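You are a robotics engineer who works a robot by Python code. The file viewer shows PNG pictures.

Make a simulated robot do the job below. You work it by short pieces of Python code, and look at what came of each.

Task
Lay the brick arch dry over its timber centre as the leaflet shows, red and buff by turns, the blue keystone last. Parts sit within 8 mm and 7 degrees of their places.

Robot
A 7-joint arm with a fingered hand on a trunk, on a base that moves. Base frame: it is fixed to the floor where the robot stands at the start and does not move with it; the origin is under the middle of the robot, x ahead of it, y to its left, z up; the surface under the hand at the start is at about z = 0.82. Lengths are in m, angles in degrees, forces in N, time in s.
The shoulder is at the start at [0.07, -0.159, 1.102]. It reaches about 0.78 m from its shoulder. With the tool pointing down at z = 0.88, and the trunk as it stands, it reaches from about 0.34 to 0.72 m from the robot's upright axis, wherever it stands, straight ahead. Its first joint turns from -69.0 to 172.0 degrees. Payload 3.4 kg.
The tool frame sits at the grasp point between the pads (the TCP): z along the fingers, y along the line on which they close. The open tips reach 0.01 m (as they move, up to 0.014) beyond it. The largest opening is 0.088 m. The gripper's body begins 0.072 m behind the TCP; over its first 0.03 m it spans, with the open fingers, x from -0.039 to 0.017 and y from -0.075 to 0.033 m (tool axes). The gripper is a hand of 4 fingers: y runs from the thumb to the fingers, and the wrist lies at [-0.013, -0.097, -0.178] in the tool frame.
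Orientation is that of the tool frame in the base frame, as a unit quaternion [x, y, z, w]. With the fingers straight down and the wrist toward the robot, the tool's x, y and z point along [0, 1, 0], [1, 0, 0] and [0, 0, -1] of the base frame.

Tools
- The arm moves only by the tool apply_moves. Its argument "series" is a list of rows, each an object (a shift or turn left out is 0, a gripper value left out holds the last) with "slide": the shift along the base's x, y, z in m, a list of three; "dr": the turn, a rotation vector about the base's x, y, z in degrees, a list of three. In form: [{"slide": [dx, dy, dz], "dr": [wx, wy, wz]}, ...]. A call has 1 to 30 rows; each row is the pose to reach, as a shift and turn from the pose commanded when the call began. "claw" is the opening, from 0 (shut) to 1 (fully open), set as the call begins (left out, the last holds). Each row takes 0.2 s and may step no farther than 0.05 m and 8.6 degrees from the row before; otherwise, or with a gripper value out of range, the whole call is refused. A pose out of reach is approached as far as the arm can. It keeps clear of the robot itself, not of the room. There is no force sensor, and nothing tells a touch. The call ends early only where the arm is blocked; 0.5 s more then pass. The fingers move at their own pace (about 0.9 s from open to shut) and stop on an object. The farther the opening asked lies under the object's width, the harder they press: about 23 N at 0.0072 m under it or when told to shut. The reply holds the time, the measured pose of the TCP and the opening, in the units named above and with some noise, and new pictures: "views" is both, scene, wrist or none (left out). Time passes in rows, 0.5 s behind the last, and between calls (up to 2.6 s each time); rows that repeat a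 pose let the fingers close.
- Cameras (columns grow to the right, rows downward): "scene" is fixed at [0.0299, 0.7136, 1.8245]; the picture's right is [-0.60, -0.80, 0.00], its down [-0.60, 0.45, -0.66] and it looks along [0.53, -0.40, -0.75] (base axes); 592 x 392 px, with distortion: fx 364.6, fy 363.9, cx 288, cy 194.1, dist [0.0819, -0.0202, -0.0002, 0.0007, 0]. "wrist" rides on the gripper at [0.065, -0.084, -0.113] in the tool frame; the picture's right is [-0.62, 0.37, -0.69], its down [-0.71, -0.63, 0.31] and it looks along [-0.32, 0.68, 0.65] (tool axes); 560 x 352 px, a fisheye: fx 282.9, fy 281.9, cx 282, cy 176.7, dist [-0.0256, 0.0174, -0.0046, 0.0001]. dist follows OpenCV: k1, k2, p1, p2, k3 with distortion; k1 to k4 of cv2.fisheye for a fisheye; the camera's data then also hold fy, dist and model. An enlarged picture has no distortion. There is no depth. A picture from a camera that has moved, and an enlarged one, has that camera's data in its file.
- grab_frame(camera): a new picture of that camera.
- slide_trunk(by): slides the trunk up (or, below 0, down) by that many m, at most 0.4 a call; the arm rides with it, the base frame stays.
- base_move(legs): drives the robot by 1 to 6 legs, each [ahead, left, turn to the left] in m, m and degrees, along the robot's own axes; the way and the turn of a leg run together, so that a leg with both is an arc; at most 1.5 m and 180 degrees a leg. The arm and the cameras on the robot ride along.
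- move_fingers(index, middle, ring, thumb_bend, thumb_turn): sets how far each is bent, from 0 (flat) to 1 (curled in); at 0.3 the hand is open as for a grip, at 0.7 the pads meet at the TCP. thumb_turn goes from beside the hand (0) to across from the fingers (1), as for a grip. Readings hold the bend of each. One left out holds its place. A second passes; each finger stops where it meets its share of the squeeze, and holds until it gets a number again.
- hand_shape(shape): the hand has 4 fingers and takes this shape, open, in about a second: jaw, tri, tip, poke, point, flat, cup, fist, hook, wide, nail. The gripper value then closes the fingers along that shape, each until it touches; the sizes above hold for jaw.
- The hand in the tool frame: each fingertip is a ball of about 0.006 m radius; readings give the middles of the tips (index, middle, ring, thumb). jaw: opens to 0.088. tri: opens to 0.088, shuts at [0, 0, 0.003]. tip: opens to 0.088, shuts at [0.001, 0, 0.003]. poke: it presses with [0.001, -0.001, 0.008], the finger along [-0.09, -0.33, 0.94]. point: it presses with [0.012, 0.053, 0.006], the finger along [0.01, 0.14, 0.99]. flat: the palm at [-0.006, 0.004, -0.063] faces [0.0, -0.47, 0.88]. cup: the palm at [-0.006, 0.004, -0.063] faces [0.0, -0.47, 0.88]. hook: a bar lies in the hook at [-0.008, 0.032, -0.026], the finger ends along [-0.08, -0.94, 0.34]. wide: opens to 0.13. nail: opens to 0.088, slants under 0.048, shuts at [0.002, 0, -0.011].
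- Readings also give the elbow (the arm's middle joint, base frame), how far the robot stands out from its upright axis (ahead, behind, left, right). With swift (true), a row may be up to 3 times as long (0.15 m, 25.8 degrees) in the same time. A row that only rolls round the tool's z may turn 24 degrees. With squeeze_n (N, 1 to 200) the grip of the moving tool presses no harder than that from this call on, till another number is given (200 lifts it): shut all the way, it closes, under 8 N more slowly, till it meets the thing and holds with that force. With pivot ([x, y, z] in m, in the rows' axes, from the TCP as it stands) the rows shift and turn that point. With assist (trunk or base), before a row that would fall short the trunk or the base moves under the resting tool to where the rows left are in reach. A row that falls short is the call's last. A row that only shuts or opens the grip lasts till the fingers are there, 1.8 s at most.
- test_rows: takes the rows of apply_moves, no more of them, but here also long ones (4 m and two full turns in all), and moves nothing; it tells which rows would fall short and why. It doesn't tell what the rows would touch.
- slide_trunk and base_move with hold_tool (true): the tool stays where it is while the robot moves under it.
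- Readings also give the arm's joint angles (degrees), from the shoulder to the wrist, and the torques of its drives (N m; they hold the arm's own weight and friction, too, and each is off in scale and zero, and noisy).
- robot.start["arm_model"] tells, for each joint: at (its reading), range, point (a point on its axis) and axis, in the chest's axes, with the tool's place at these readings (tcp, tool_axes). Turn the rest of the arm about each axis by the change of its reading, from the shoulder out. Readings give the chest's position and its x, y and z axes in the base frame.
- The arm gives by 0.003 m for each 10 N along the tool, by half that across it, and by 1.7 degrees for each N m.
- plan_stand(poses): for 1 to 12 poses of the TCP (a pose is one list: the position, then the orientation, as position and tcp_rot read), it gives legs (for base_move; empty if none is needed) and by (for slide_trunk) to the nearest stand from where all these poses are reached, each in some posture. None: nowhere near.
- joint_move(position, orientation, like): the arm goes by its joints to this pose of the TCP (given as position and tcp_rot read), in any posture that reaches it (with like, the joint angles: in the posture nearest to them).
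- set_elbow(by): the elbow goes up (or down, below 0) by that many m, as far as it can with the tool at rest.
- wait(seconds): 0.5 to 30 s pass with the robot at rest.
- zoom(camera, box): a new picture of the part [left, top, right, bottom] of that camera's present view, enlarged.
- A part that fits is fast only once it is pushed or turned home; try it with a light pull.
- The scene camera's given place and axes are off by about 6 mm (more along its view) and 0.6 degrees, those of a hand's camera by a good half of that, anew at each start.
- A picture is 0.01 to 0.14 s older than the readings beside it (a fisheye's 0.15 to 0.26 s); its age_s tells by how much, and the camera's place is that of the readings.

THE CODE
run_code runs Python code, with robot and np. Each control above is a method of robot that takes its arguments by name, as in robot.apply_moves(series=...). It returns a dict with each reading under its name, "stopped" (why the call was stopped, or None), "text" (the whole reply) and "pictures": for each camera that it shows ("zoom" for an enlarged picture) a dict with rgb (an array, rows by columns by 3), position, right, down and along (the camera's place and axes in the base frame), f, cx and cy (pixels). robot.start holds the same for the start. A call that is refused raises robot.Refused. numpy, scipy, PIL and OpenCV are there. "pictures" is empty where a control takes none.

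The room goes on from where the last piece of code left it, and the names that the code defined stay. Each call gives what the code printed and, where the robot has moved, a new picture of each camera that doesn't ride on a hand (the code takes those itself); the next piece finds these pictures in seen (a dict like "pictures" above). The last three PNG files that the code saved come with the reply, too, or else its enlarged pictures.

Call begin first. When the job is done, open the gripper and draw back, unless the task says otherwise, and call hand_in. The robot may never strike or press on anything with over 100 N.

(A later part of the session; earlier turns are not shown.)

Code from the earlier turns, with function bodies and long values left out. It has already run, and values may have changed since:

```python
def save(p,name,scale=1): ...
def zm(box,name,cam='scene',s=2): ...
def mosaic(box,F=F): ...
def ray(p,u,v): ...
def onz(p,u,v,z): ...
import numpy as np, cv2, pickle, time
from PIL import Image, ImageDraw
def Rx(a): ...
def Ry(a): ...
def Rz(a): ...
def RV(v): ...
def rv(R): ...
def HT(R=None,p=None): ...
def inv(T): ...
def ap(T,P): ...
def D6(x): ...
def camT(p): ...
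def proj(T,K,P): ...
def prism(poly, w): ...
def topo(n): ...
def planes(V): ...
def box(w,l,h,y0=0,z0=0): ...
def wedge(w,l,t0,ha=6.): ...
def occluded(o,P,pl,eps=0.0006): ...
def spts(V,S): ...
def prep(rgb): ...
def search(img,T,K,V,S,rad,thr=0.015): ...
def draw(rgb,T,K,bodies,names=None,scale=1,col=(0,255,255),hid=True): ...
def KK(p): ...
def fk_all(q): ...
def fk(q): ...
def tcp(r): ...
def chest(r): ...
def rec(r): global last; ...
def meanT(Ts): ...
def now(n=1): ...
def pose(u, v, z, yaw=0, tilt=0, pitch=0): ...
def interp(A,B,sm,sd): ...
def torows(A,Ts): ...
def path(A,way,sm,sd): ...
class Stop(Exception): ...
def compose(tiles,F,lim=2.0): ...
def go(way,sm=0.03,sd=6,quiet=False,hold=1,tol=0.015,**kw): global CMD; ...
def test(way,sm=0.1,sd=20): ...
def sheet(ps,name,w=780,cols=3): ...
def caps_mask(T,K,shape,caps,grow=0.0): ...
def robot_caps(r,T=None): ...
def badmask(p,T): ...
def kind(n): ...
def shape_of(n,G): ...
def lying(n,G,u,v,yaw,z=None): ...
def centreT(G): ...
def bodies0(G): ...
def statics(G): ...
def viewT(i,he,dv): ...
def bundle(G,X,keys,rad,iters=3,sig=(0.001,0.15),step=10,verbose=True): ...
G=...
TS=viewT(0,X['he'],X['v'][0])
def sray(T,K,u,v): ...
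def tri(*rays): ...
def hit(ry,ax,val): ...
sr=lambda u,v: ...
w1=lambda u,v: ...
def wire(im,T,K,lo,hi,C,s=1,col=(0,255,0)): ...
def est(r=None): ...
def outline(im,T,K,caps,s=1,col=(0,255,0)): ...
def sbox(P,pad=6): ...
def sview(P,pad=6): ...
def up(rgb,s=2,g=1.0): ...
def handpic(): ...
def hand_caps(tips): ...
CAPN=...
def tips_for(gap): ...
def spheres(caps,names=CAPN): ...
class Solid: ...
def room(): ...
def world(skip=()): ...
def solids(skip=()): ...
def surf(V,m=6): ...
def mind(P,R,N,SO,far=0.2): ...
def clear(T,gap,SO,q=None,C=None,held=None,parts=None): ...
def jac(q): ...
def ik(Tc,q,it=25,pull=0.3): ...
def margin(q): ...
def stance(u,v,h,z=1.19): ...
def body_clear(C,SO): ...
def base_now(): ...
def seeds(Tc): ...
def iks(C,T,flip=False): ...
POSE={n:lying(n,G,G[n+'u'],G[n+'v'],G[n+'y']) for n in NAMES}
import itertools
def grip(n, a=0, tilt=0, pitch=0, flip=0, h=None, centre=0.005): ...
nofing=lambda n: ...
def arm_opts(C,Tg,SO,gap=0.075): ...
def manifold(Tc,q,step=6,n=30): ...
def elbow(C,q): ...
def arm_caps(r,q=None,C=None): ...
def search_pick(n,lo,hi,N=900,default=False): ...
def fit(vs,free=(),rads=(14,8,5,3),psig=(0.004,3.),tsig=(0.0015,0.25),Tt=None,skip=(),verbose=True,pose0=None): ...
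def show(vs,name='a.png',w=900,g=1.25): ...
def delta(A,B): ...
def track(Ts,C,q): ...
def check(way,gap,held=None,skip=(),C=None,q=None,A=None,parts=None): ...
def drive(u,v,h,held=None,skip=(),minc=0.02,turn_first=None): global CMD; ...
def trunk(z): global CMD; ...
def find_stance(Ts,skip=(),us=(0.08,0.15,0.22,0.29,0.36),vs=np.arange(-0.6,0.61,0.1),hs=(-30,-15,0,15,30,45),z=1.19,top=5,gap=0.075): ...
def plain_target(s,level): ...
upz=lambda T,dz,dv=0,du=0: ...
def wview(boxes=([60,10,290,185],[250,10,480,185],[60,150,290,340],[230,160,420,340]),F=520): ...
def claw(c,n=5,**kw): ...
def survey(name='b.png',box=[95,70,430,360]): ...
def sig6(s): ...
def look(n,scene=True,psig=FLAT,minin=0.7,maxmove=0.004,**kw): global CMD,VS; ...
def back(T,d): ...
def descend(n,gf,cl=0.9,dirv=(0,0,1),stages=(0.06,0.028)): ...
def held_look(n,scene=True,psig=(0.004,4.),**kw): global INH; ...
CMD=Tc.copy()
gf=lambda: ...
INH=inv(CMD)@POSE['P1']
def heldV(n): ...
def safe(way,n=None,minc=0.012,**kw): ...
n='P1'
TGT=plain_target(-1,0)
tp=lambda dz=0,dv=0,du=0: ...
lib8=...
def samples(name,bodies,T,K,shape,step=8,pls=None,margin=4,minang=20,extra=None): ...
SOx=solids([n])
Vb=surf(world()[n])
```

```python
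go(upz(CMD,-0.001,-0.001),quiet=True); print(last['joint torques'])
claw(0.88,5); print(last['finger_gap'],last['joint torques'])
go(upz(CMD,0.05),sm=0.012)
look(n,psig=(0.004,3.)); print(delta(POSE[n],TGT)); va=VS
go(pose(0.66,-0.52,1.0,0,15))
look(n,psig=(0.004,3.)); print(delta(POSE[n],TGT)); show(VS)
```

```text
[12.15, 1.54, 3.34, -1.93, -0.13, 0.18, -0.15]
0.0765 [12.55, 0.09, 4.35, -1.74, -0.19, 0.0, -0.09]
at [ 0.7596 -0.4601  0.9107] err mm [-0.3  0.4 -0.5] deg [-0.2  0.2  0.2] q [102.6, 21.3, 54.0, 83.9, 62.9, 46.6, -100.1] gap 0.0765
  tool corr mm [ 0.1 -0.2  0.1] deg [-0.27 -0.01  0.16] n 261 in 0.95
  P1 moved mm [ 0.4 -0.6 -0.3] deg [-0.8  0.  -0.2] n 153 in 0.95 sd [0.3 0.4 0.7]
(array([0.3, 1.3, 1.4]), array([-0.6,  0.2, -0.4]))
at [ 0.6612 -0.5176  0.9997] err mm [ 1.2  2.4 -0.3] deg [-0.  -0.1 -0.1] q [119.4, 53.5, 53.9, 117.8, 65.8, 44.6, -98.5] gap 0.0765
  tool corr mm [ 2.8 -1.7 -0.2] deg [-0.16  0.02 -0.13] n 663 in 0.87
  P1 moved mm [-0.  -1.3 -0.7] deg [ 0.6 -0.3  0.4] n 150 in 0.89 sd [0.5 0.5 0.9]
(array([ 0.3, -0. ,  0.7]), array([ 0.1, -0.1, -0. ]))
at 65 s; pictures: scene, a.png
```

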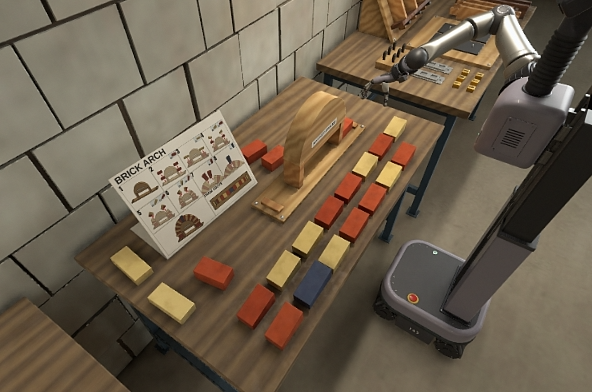

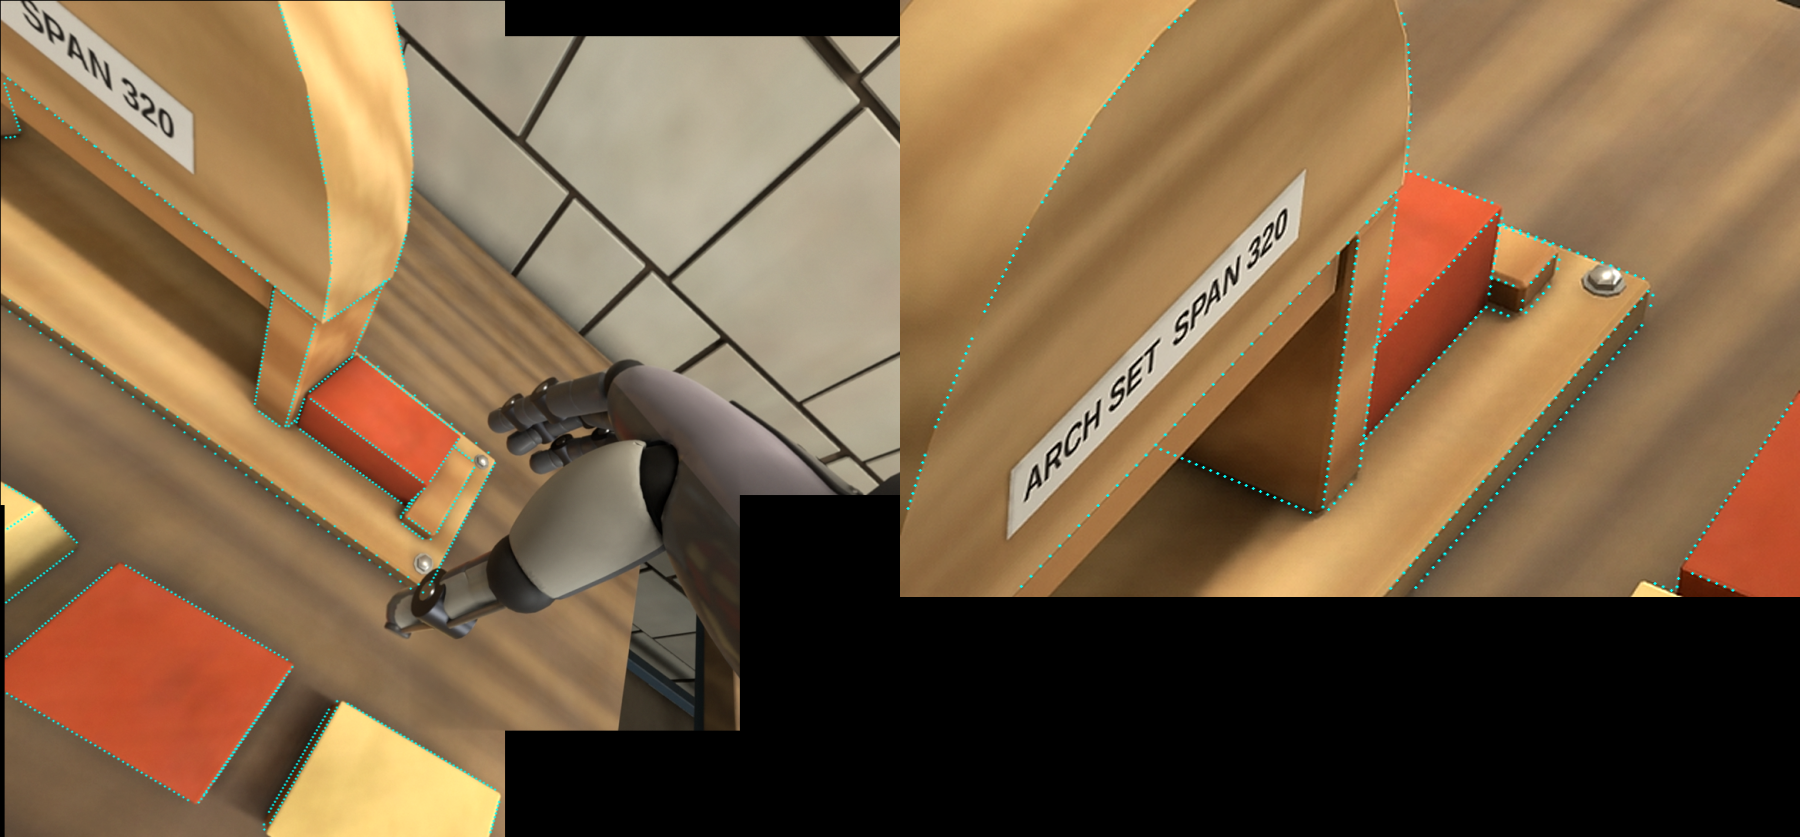

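```python
POSE['P1']=HT(TGT[:3,:3],POSE['P1'][:3,3]); ZB=0.0185
p=robot.zoom(camera='scene',box=[350,30,592,380])['pictures']['zoom']; im=up(p['rgb'],3,1.5); b=base_now(); Cb=stance(*b,0)
wire(im,TS,KK(p),[-0.225,-0.226,0],[0.225,0.226,0.2],Cb,3)
wire(im,TS,KK(p),[-0.05,-0.11,-0.13],[0.14,0.11,0.08],chest(last),3,(255,255,0))
wire(im,TS,KK(p),[-0.22,-0.15,0.2],[-0.06,0.15,0.8],Cb,3,(0,255,255))
Image.fromarray(im).save('a.png')
keep=POSE['P2'].copy(); POSE['P2']=plain_target(1,0)
SO=solids(['P3','P4']); res=[]
for a,tilt,pitch in itertools.product((0.005,0.012),(-45,-40,-35,-30,-25,-20,-10),(6,9,12,15)):
    Tg=grip('P3',a,tilt,pitch,0,0.027); res.append((clear(Tg,0.075,SO,parts=nofing),a,tilt,pitch))
for pit in (6,9,12,15): print(*sorted([r for r in res if r[3]==pit],reverse=True)[:3],sep='\n')
POSE['P2']=keep
for fl in (0,180):
  for tilt in (-15,0,15):
    g2=grip('P2',0,tilt,0,fl,0.024); print(fl,tilt,clear(g2,0.08,solids(['P2'])),find_stance([g2,upz(g2,0.12)],['P2'],top=2))
```

```text
((0.0278, 'flange', 'centre'), 0.012, -45, 6)
((0.0236, 'flange', 'centre'), 0.005, -45, 6)
((0.0221, 'flange', 'centre'), 0.012, -40, 6)
((0.0336, 'palm', 'leaflet'), 0.012, -45, 9)
((0.0317, 'flange', 'centre'), 0.005, -45, 9)
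((0.0301, 'wrist', 'centre'), 0.012, -40, 9)
((0.0362, 'flange', 'leaflet'), 0.012, -40, 12)
((0.0331, 'wrist', 'centre'), 0.005, -40, 12)
((0.0319, 'flange', 'leaflet'), 0.005, -45, 12)
((0.0392, 'wrist', 'centre'), 0.012, -35, 15)
((0.035, 'wrist', 'centre'), 0.005, -35, 15)
((0.035, 'flange', 'leaflet'), 0.005, -40, 15)
0 -15 (0.013, 'itip', 'table') []
0 0 (0.014, 'mtip', 'table') [(24.4, (0.08, 0.6, 45), [[85, 82, 57, 59, 71, 68, -65], [101, 93, 71, 70, 56, 91, -75]]), (23.1, (0.15, 0.6, 0), [[81, 27, 69, 54, 63, 80, -62], [95, 34, 72, 66, 66, 92, -66]])]
0 15 (0.0119, 'rtip', 'table') [(35.3, (0.08, 0.6, 15), [[82, 47, 65, 58, 58, 66, -49], [96, 54, 69, 71, 59, 80, -57]]), (33.7, (0.15, 0.6, -15), [[79, 12, 70, 53, 53, 71, -52], [93, 18, 73, 66, 60, 81, -55]])]
180 -15 (0.013, 'itip', 'table') [(37.3, (0.15, -0.0, 45), [[80, 34, 70, 50, 127, 30, 117], [94, 41, 72, 63, 115, 40, 133]]), (37.2, (0.15, 0.1, 30), [[81, 29, 69, 57, 127, 31, 112], [94, 36, 72, 69, 118, 40, 126]])]
180 0 (0.014, 'mtip', 'table') [(33.5, (0.22, 0.1, 30), [[83, 31, 67, 66, 130, 38, 121], [96, 37, 71, 76, 125, 47, 134]]), (31.9, (0.22, 0.2, 30), [[87, 49, 62, 81, 132, 36, 115], [99, 55, 69, 90, 124, 49, 130]])]
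180 15 (0.0119, 'rtip', 'table') [(26.2, (0.29, 0.1, 30), [[83, 31, 66, 71, 138, 43, 127], [96, 37, 70, 82, 133, 51, 141]]), (19.4, (0.22, 0.2, 30), [[82, 41, 66, 63, 145, 55, 111], [96, 48, 70, 75, 138, 63, 125]])]
at 65 s; pictures: a.png
```

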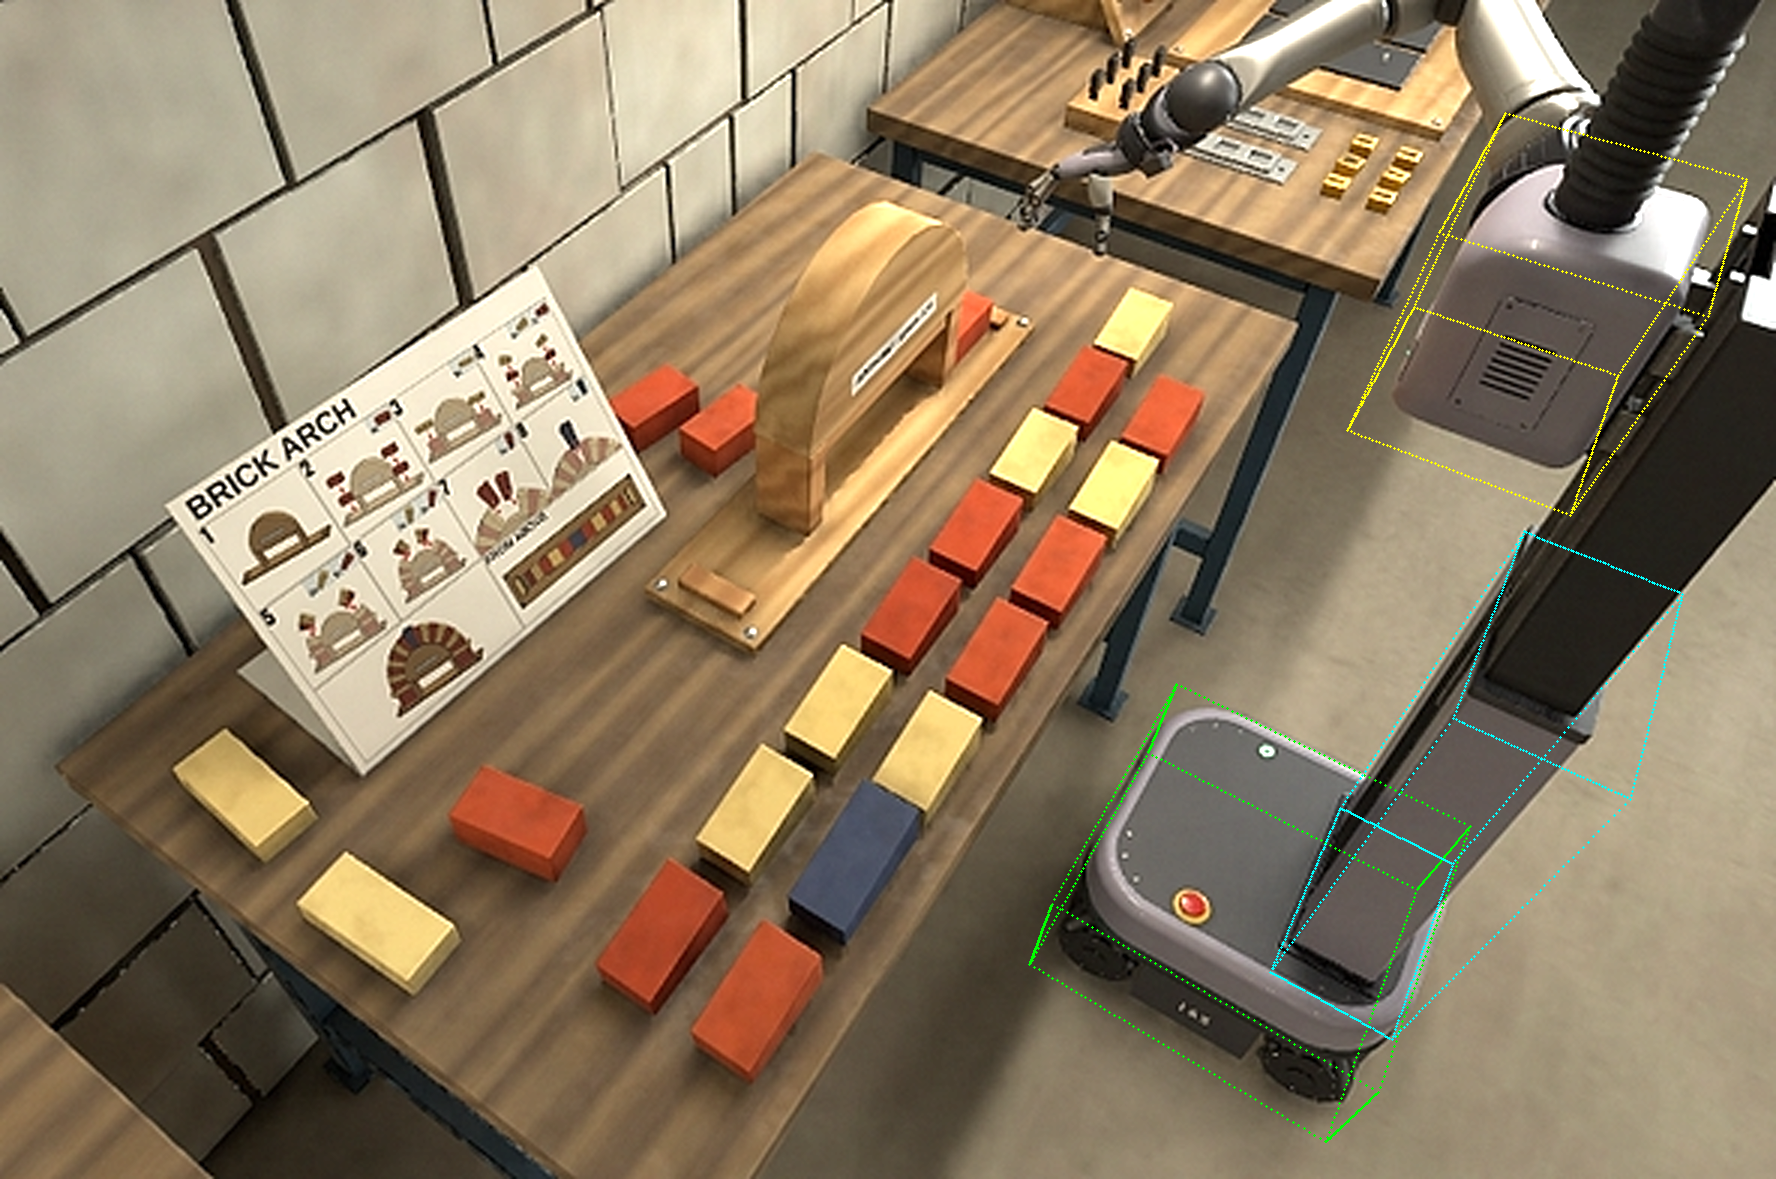

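```python
lib9=r'''
def heldV(n): return ap(INH,shape_of(n,G))
def safe(way,n=None,minc=0.012,**kw):
    if not isinstance(way,list): way=[way]
    c=check(way,max(last['finger_gap'],0.056),heldV(n) if n else None,[n] if n else [])
    print(' path',[(x[0],x[1]) for x in c])
    if min(x[0][0] for x in c)<minc: raise Stop('tight path')
    tx=test(way)['text']
    if not tx.startswith('every'): print(tx); raise Stop('reach')
    return go(way,**kw)
def grab(n,lift=(0,0,0.03),scene=True):
    global INH
    INH=inv(CMD)@POSE[n]; claw(0,6)
    if not 0.038<last['finger_gap']<0.06: raise Stop('gap %s'%last['finger_gap'])
    go(HT(None,lift)@CMD,sm=0.008,quiet=True); held_look(n,scene)
def at(TGT,off): return HT(None,off)@TGT@inv(INH)
def lower(n,TGT,offs,scene=True,sm=0.008):
    for off in offs:
        go(at(TGT,off),sm=sm,quiet=True,tol=0.007); held_look(n,scene,verbose=False)
        d=delta(POSE[n],HT(None,off)@TGT); print(' at',off,'brick off',d,'tq',last['joint torques'][:5])
        if np.linalg.norm(d[0])>5.5 or np.linalg.norm(d[1])>4: show(VS); raise Stop('lower off')
def release(n,TGT,away,cl=0.88,scene=True):
    claw(cl,5); go(HT(None,away)@CMD,sm=0.012,quiet=True)
    look(n,scene,psig=(0.003,2.),maxmove=0.008); print('PLACED',n,delta(POSE[n],TGT))
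'''
open('lib9.py','w').write(lib9); exec(lib9)
_room0=room
def room():
    B=_room0(); B['legL2']=ap(HT(None,[0.5,0.85,0.38]),box(0.12,0.2,0.76)); B['legR2']=ap(HT(None,[0.5,-1.05,0.38]),box(0.12,0.2,0.76))
    B['tableR']=ap(HT(None,[0.78,-1.5,0.85]),box(0.8,1.1,0.26)); B['tableL']=ap(HT(None,[0.78,1.3,0.82]),box(0.8,1.1,0.2))
    return B
NOVIS=('table','wall','legL','legR','legL2','legR2','tableL','tableR')
src=open('lib7.py').read().replace("not in('table','wall','legL','legR')","not in NOVIS"); open('lib7.py','w').write(src); exec(src)
n='P2'; gf=lambda: grip('P2',0,-3,0,0,0.024)
safe([pose(0.58,-0.35,1.04,-20)])
drive(0.14,0.57,0)
safe([upz(gf(),0.16),upz(gf(),0.07)])
descend(n,gf); grab(n); show(VS)
```

```text
path [((0.06, 'idist', 'centre'), 20)]
at [ 0.5762 -0.3506  1.0418] err mm [-3.8 -0.6  1.8] deg [-0.1  0.2  0. ] q [122.8, 9.5, 70.0, 112.0, 82.7, 83.7, -60.0] gap 0.0765
base [0.1359 0.5531 0.1   ] sweep (0.0619, 'base', 'legR')
 path [((0.1321, 'mtip', 'P2'), 17), ((0.0439, 'mtip', 'P2'), 18)]
at [0.758  0.337  0.9115] err mm [ 0.7 -0.5 -2.5] deg [-0.1  0.1  0. ] q [97.4, 16.1, 49.8, 52.1, 86.6, 82.6, -64.5] gap 0.0765
  tool corr mm [3.5 0.2 1.8] deg [0.05 0.02 0.15] n 640 in 0.87
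  P2 moved mm [-0.2 -0.   0. ] deg [ 0. -0. -0.] n 264 in 0.97 sd [0.2 0.1 0.1]
 stage 0.06 off (array([2.2, 0.2, 0.7]), array([0. , 0.2, 0.1]))
  tool corr mm [3.7 0.6 1.1] deg [0.02 0.07 0.13] n 619 in 0.91
  P2 moved mm [ 0.  -0.1  0. ] deg [ 0. -0.  0.] n 240 in 0.89 sd [0.2 0.2 0.1]
 stage 0.028 off (array([0.7, 0.4, 0. ]), array([0. , 0.2, 0. ]))
  tool corr mm [ 3.6 -0.2 -0.1] deg [-0.03  0.07  0.09] n 610 in 0.91
  P2 moved mm [-0.1 -0.8  0. ] deg [ 0.  -0.  -0.1] n 225 in 0.76 sd [0.3 0.2 0.1]
 at grip, off (array([-0.9,  0.9, -0.5]), array([-0.1, -0.4,  0.1]))
  tool corr mm [ 2.6 -0.4 -1.7] deg [-0.01  0.02  0.07] n 657 in 0.91
  P2 moved mm [ 2.4  0.  -0.1] deg [ 0.6 -0.6 -1.2] n 232 in 0.88 sd [0.2 0.2 0.4]
  in-hand change (tool axes) (array([-0.3, -0.5, -1.6]), array([0.5, 0.7, 1.3])) gap 0.0451
at 85 s; pictures: scene, a.png
```

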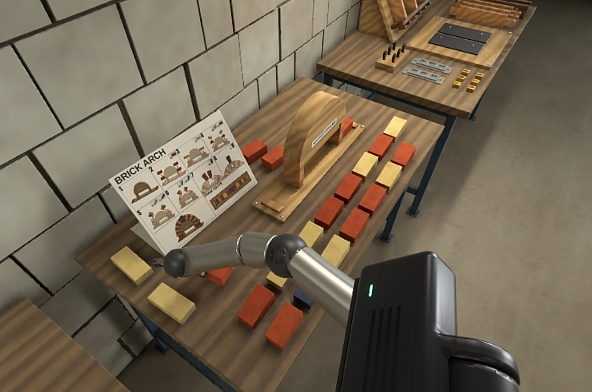

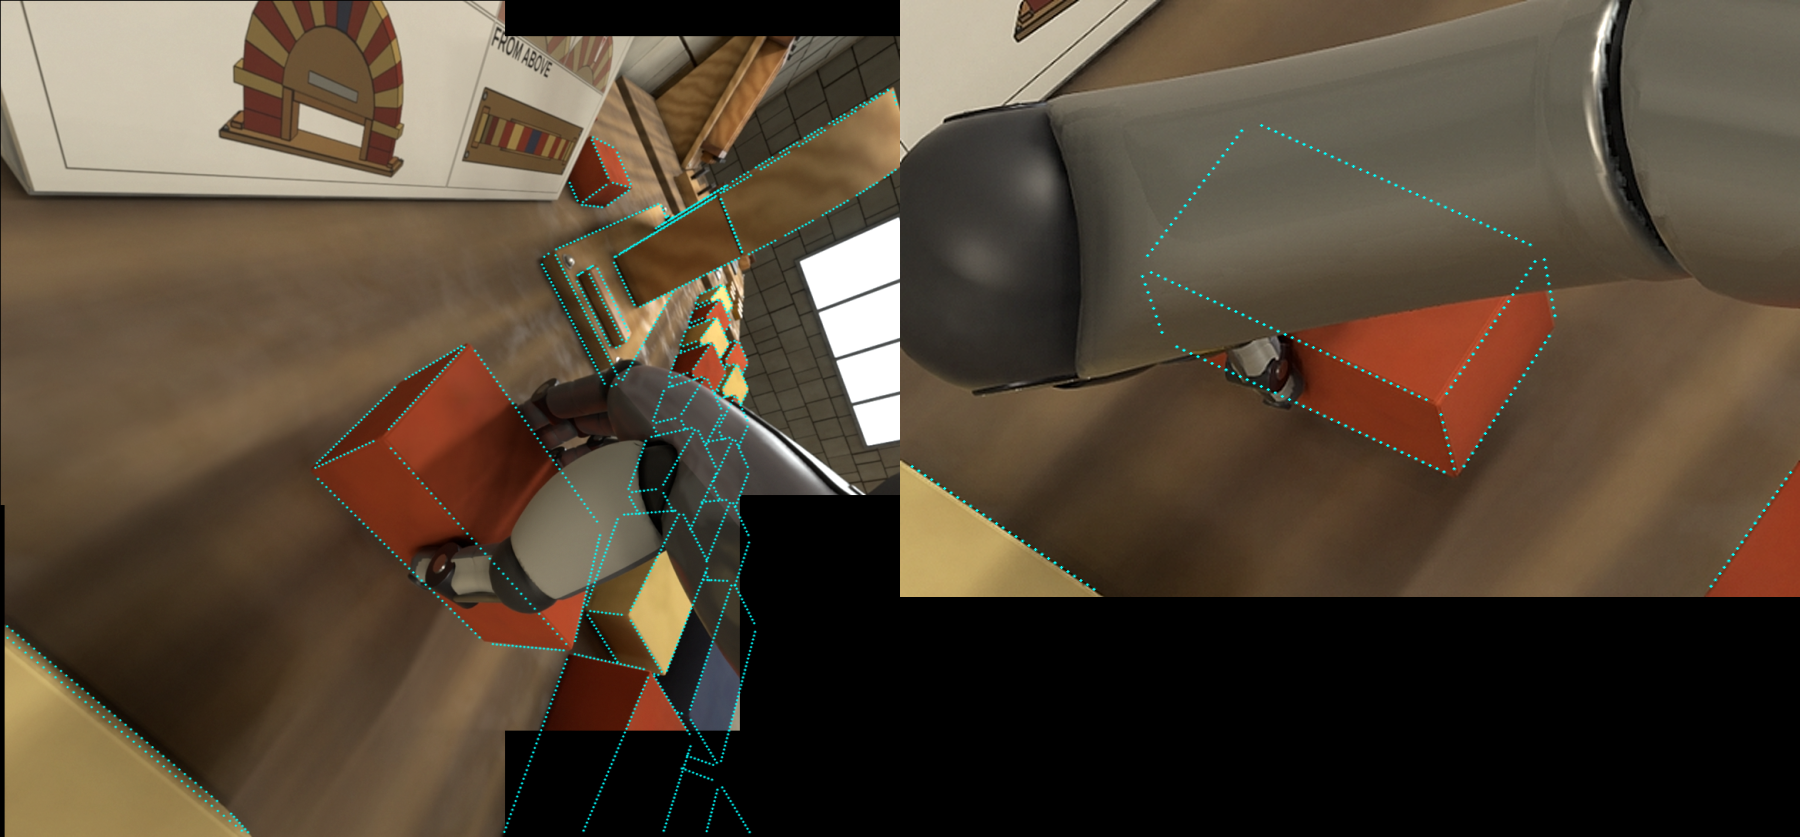

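```python
safe([upz(CMD,0.10),pose(0.60,0.45,1.02,0)],n)
drive(0.15,0.02,0,heldV(n),[n])
TGT=plain_target(1,0)
safe([at(TGT,[-0.14,0.03,0.15]),at(TGT,[0,0.025,0.13]),at(TGT,[0,0.012,0.06])],n,minc=0.006)
held_look(n); print(delta(POSE[n],TGT))
lower(n,TGT,[[0,0.001,0.024],[0,0,0.018]]); show(VS)
```

```text
path [((0.0503, 'held', 'table'), 19), ((0.1085, 'held', 'F1'), 15)]
at [0.5974 0.4492 1.0213] err mm [-2.6 -0.8  1.3] deg [-0.1 -0.3 -0.1] q [130.2, 49.1, 50.5, 129.3, 65.7, 60.9, -93.8] gap 0.0448
base [0.1513 0.0139 0.4   ] sweep (0.0675, 'base', 'legL')
 path [((0.0657, 'rprox', 'centre'), 16), ((0.026, 'held', 'centre'), 25), ((0.0152, 'held', 'centre'), 50)]
at [ 0.7596 -0.025   0.9225] err mm [-1.1  0.2  2.2] deg [0.  0.1 0.1] q [106.6, 20.9, 50.9, 85.9, 65.6, 46.9, -100.0] gap 0.0448
  tool corr mm [2.2 0.2 2.6] deg [0.   0.32 0.06] n 347 in 0.97
  P2 moved mm [2.3 0.2 1.5] deg [-0.2  0.5  0.7] n 188 in 0.88 sd [0.2 0.3 0.4]
  in-hand change (tool axes) (array([0.1, 0.1, 1. ]), array([ 0.2, -0.2, -0.7])) gap 0.0448
(array([ 1.6, 11.6, 63.1]), array([-0.2,  0.7,  0.9]))
  in-hand change (tool axes) (array([0.1, 0. , 0.1]), array([-0. ,  0.2,  0. ])) gap 0.0448
 at [0, 0.001, 0.024] brick off (array([-0. ,  0.6, -4.6]), array([ 0.4, -0.2, -0. ])) tq [14.02, 0.27, 5.58, -3.16, -0.45]
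  in-hand change (tool axes) (array([ 0. , -0. ,  0.1]), array([ 0.1, -0. , -0.1])) gap 0.0448
 at [0, 0, 0.018] brick off (array([ 0.3,  0.7, -0.1]), array([-0. , -0.1, -0. ])) tq [14.99, 0.21, 5.09, -2.79, -0.47]
at 97 s; pictures: scene, a.png
```

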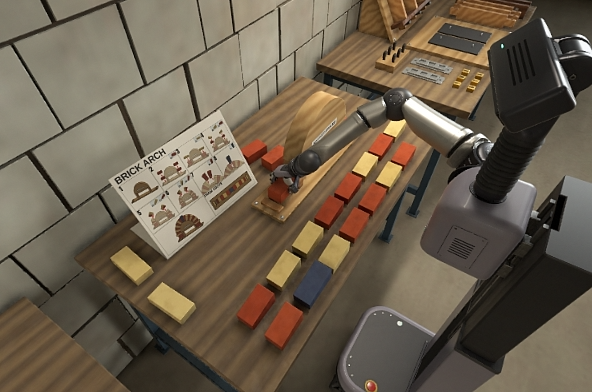

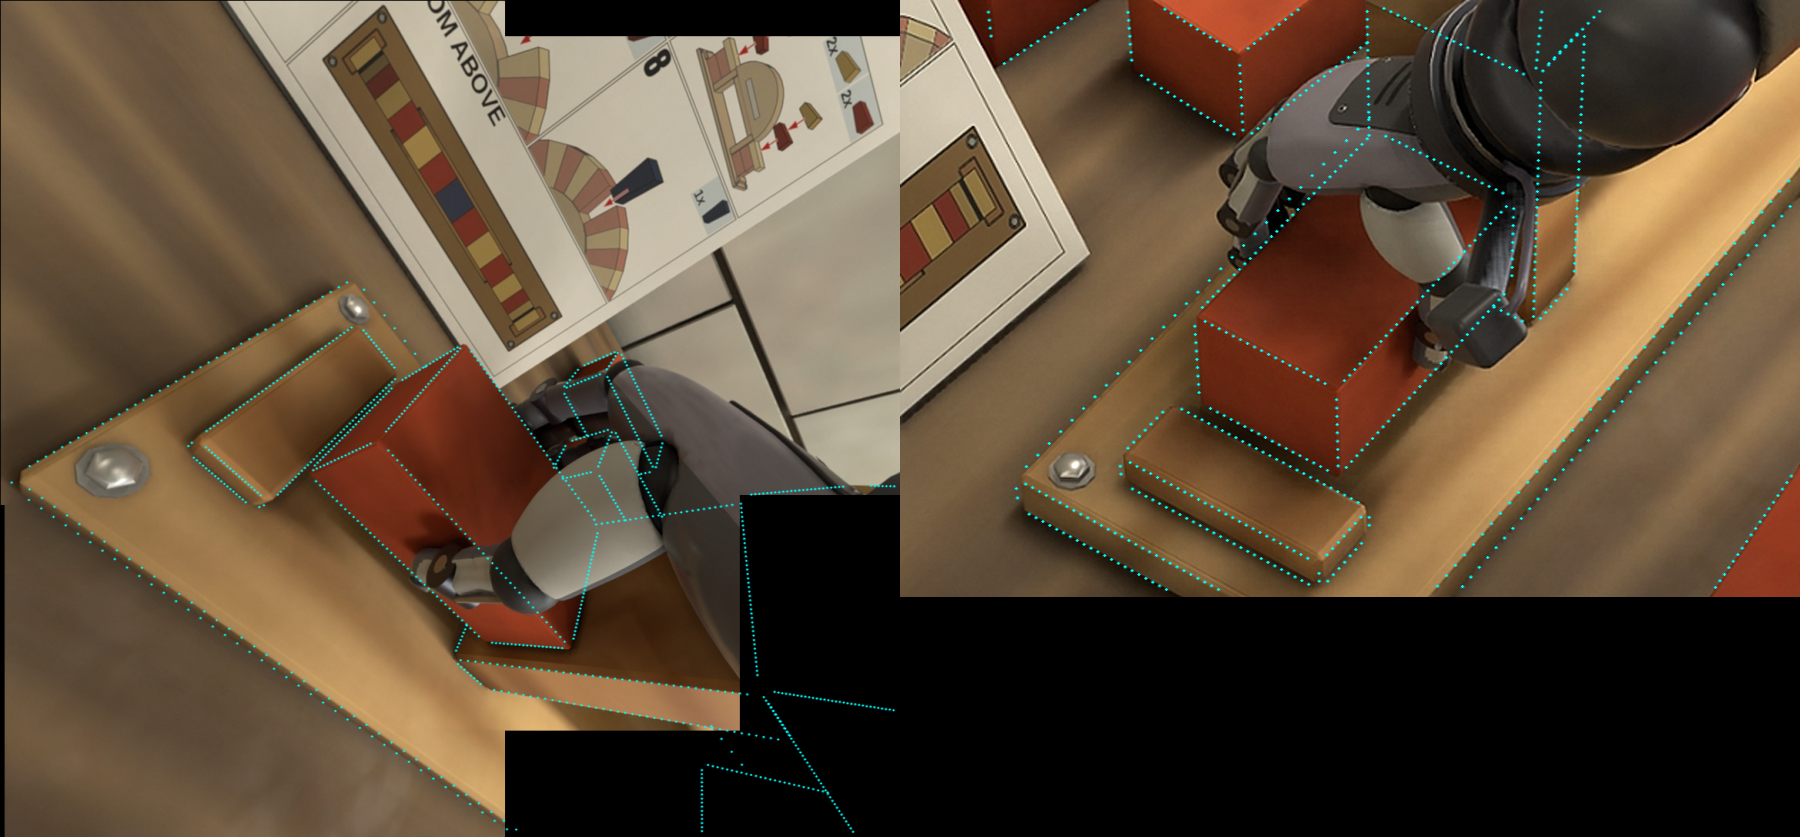

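```python
lower(n,TGT,[[0,-0.0005,0.007],[0,0,-0.001]],sm=0.004)
assert POSE[n][2,3]-TGT[2,3]<0.002
release(n,TGT,[0,0.004,0.06]); show(VS)
```

```text
in-hand change (tool axes) (array([0.1, 0.1, 0.1]), array([-0.1, -0.2, -0. ])) gap 0.0448
 at [0, -0.0005, 0.007] brick off (array([ 0.2, -0.6,  0.6]), array([-0.4,  0. ,  0.1])) tq [13.92, 0.46, 4.3, -3.33, -0.63]
  in-hand change (tool axes) (array([-0. , -0. , -0.1]), array([0. , 0.4, 0.1])) gap 0.0448
 at [0, 0, -0.001] brick off (array([ 0.8, -1.1,  0.4]), array([ 0.5,  0.1, -0. ])) tq [12.6, -0.35, 4.77, -2.2, -0.24]
  tool corr mm [ 1.4  0.1 -1.6] deg [-0.06  0.18  0.19] n 368 in 0.92
  P2 moved mm [ 0.5  0.1 -0.3] deg [0.  0.1 0. ] n 230 in 0.97 sd [0.3 0.2 0.5]
PLACED P2 (array([ 1.2, -1. , -1. ]), array([0.5, 0.2, 0. ]))
at 103 s; pictures: scene, a.png
```

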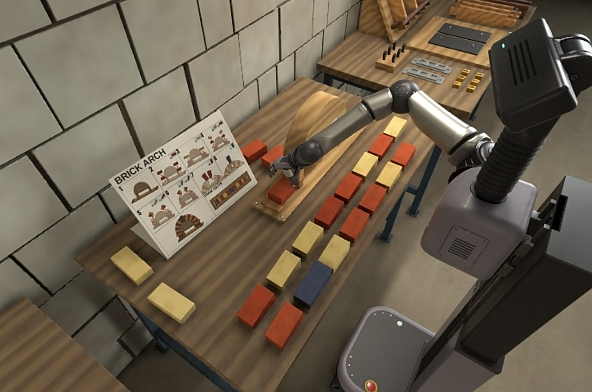

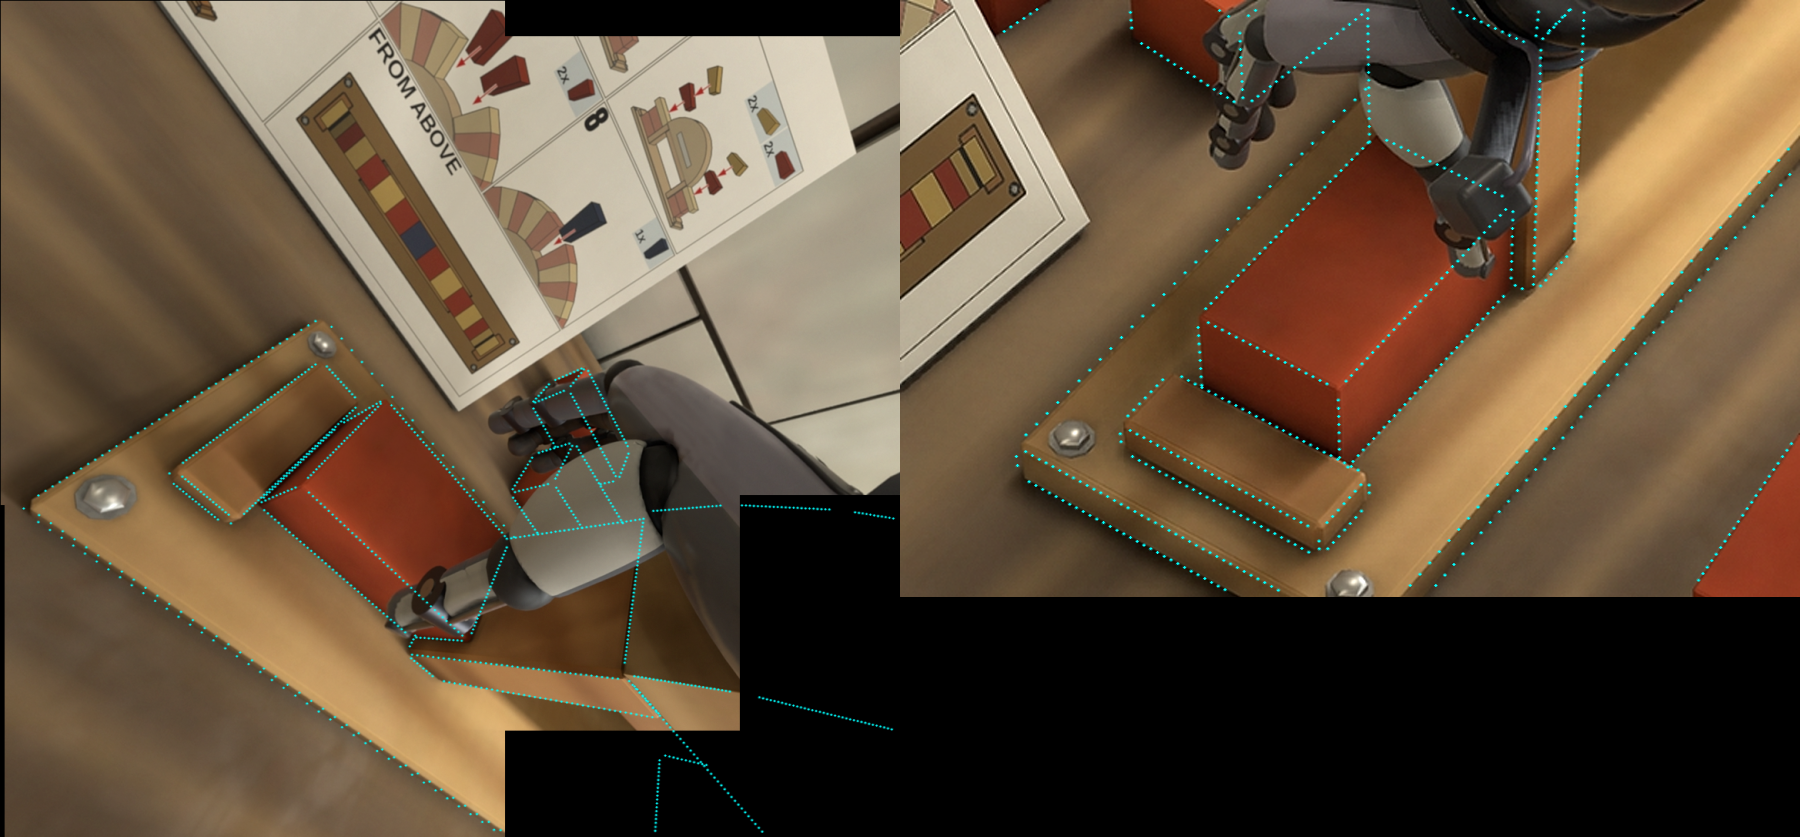

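```python
POSE['P2']=HT(TGT[:3,:3],POSE['P2'][:3,3])
n='P4'; gf=lambda: grip('P4',0.010,12,10,0,0.027)
Tq=upz(gf(),0.35); Tq[:3,3]=[0.68,-0.03,1.2]
safe([upz(CMD,0.08,0.02),Tq])
trunk(1.205)
drive(0.30,-0.11,8)
print(body_clear(stance(0.41,-0.11,8,1.205),solids()))
drive(0.41,-0.11,8)
print(last['text'])
def state(held=None,skip=()):
    SO=solids(skip); q=last['joint angles']; C=chest(last)
    print('  tcp',est()[:3,3],'elbow',elbow(C,q),'chest z',round(C[2,3],3),'arm',mind(*spheres(arm_caps(None,q,C),CAPN[-2:]),SO),'hand',clear(est(),last['finger_gap'],SO,parts=nofing),'q',q)
state()
safe([upz(gf(),0.3),upz(gf(),0.2)]); state()
rec(robot.set_elbow(by=0.12)); print(last['text'].split('\n')[0]); state(); print(delta(est(),CMD))
```

```text
path [((0.0318, 'rprox', 'centre'), 48), ((0.0556, 'rtip', 'centre'), 30)]
at [ 0.68   -0.0286  1.2015] err mm [0.  1.4 1.5] deg [-0.1 -0.1 -0.4] q [133.3, 34.7, 69.8, 91.1, 105.0, 74.0, -112.4] gap 0.077
base [ 0.2967 -0.1063  8.4   ] sweep (0.1469, 'rtip', 'centre')
(0.0446, 'col', 'table')
base [ 0.4156 -0.1057  8.3   ] sweep (0.0446, 'col', 'table')
time: 111.4
position: [0.9185, 0.2298, 1.2243]
tcp_rot: [0.589, 0.797, -0.007, -0.135]
finger_gap: 0.077
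shape: jaw
bend: [0.34, 0.35, 0.34, 0.36, 0.98]
fingertips: [[0.0048, 0.0451, 0.0039], [-0.0086, 0.0451, 0.002], [-0.0228, 0.0458, 0.001], [-0.0002, -0.0449, 0.002]]
joint angles: [132.8, 34.6, 70.6, 90.7, 104.7, 74.6, -112.5]
joint torques: [10.34, -1.47, 4.75, -3.03, -0.13, -0.22, -0.08]
elbow: [0.7894, -0.116, 1.3621]
trunk travel left (down, up): [-0.824, 0.016]
robot x, y, heading: [0.4276, 0.0331, 27.0]
stands out: [0.594, 0.26, 0.257, 0.37]
chest position: [0.4289, 0.0301, 1.2019]
chest axes: [[0.8899, 0.4562, -0.0019], [-0.4562, 0.8899, 0.0013], [0.0023, -0.0003, 1.0]]
  tcp [ 0.9431 -0.0766  1.224 ] elbow [ 0.713  -0.3636  1.3614] chest z 1.202 arm (0.1517, 'upper', 'centre') hand (0.1861, 'palm', 'wall') q [132.8, 34.6, 70.6, 90.7, 104.7, 74.6, -112.5]
 path [((0.0885, 'itip', 'leaflet'), 38), ((0.0775, 'itip', 'leaflet'), 41)]
at [ 0.9907 -0.1433  1.0492] err mm [-1.   2.9  0.9] deg [ 0.1  0.1 -0. ] q [119.3, 43.9, 57.2, 98.3, 85.9, 56.1, -102.7] gap 0.077
  tcp [ 0.9903 -0.1438  1.0482] elbow [ 0.7291 -0.4011  1.2937] chest z 1.2 arm (0.1124, 'fore', 'centre') hand (0.0877, 'palm', 'leaflet') q [119.3, 43.9, 57.2, 98.3, 85.9, 56.1, -102.7]
time: 115.4
  tcp [ 0.9901 -0.145   1.0483] elbow [ 0.6968 -0.2679  1.41  ] chest z 1.202 arm (0.137, 'fore', 'centre') hand (0.089, 'palm', 'leaflet') q [144.0, 9.1, 9.3, 98.4, 147.5, 19.7, -131.2]
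(array([-1.6,  1.1,  0.1]), array([ 0.2,  0.2, -0.1]))
at 115 s; pictures: scene
```

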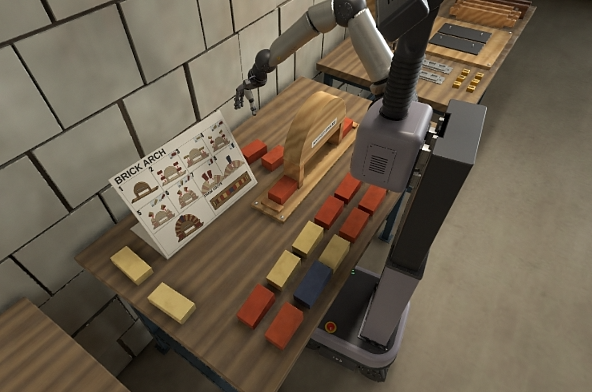

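```python
def predict(T,pull=0.0):
    C=chest(last); q=np.array(last['joint angles'])
    for X_ in interp(CMD,T,0.01,3): q,e=ik(inv(C)@X_,q,it=6,pull=pull)
    return mind(*spheres(arm_caps(None,q,C),CAPN[-2:]),solids()),q.round(0)
for d in (0.16,0.12,0.08,0.04,0): print(d,predict(upz(gf(),d)))
for d in (0.16,0.12):
    go(upz(gf(),d),sm=0.015,quiet=True); state()
look(n); show(VS)
```

```text
0.16 ((0.1097, 'fore', 'centre'), array([ 139.,    7.,    8.,   98.,  144.,   14., -127.]))
0.12 ((0.0863, 'fore', 'centre'), array([ 133.,    5.,    5.,   97.,  144.,    8., -125.]))
0.08 ((0.0661, 'fore', 'centre'), array([ 127.,    2.,    3.,   96.,  144.,    3., -123.]))
0.04 ((0.0483, 'fore', 'centre'), array([ 120.,   -1.,    1.,   92.,  144.,   -2., -121.]))
0 ((0.0326, 'fore', 'centre'), array([ 113.,   -3.,   -2.,   88.,  144.,   -6., -119.]))
  tcp [ 0.9892 -0.1472  1.0102] elbow [ 0.713  -0.2628  1.3941] chest z 1.202 arm (0.1103, 'fore', 'centre') hand (0.0879, 'palm', 'leaflet') q [139.4, 8.4, 8.4, 99.1, 141.2, 14.4, -125.1]
  tcp [ 0.9885 -0.1465  0.9692] elbow [ 0.73   -0.2466  1.3743] chest z 1.202 arm (0.0857, 'fore', 'centre') hand (0.0871, 'cam', 'leaflet') q [133.8, 5.4, 6.0, 98.5, 139.5, 8.2, -121.4]
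  tool corr mm [2.2 0.1 1.5] deg [-0.21 -0.29  0.06] n 180 in 0.88
  P4 moved mm [-0.2 -0.3 -0. ] deg [ 0.  -0.  -0.2] n 174 in 1.00 sd [0.2 0.3 0.1]
at 118 s; pictures: scene, a.png
```

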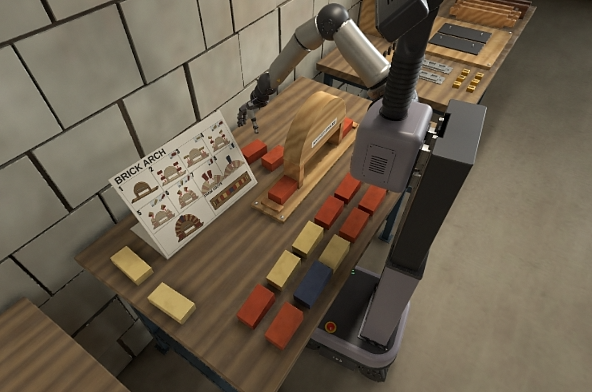

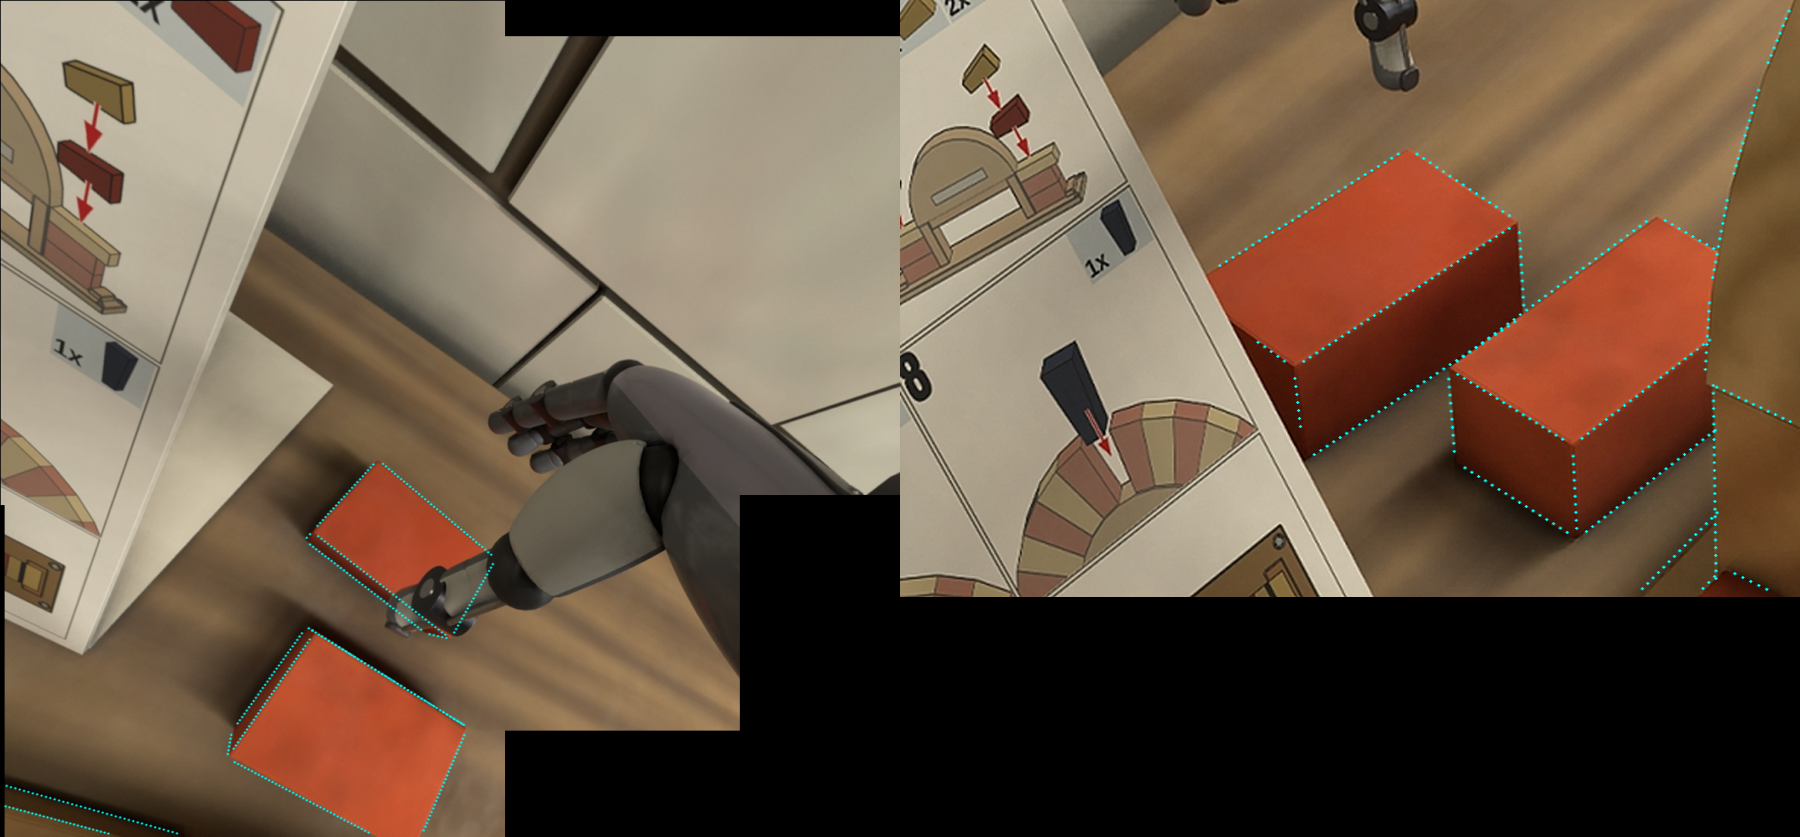

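```python
print(clear(gf(),0.077,solids()))
for d in (0.08,0.04):
    go(upz(gf(),d),sm=0.012,quiet=True,tol=0.008); state(); look(n)
print(predict(gf()))
assert predict(gf())[0][0]>0.018
go(upz(gf(),0.018),sm=0.008,quiet=True,tol=0.006); state()
go(gf(),sm=0.006,quiet=True,tol=0.006); state(); look(n); print(delta(CMD,gf())); va=VS
show(VS)
```

```text
(0.0068, 'tdist', 'P4')
  tcp [ 0.9918 -0.1442  0.9279] elbow [ 0.7469 -0.229   1.3481] chest z 1.202 arm (0.0667, 'fore', 'centre') hand (0.0658, 'cam', 'leaflet') q [127.2, 2.1, 3.6, 95.8, 138.4, 3.0, -118.0]
  tool corr mm [2.  0.1 2. ] deg [-0.11 -0.06  0.3 ] n 159 in 0.74
  P4 moved mm [ 0.2  0.4 -0. ] deg [-0.   0.   0.2] n 207 in 1.00 sd [0.2 0.3 0.1]
  tcp [ 0.988  -0.1468  0.8862] elbow [ 0.7579 -0.204   1.3198] chest z 1.202 arm (0.0452, 'fore', 'centre') hand (0.0531, 'cam', 'leaflet') q [120.7, -3.1, -1.1, 94.0, 139.3, -4.0, -113.8]
  tool corr mm [ 3.3  0.8 -0. ] deg [-0.15 -0.05  0.3 ] n 141 in 0.84
  P4 moved mm [ 0.   0.1 -0. ] deg [-0.  0. -0.] n 195 in 1.00 sd [0.2 0.3 0.1]
((0.0328, 'fore', 'centre'), array([ 113.,   -4.,   -3.,   89.,  140.,   -6., -114.]))
  tcp [ 0.9894 -0.1466  0.8653] elbow [ 0.7646 -0.2     1.3026] chest z 1.202 arm (0.0392, 'fore', 'centre') hand (0.0432, 'cam', 'leaflet') q [116.9, -3.8, -1.8, 91.2, 139.0, -4.6, -112.8]
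  tcp [ 0.9905 -0.1473  0.8476] elbow [ 0.7689 -0.1944  1.2873] chest z 1.202 arm (0.0326, 'fore', 'centre') hand (0.0333, 'palm', 'P4') q [113.6, -4.9, -3.2, 89.0, 139.2, -6.1, -111.8]
  tool corr mm [ 2.1 -0.   0.2] deg [-0.26 -0.03  0.2 ] n 119 in 0.80
  P4 moved mm [ 0.1 -0.1 -0. ] deg [-0.   0.  -0.1] n 199 in 0.96 sd [0.2 0.3 0.1]
(array([ 0.7, -1.3, -0.4]), array([-0.4,  0.2, -0.2]))
at 122 s; pictures: scene, a.png
```

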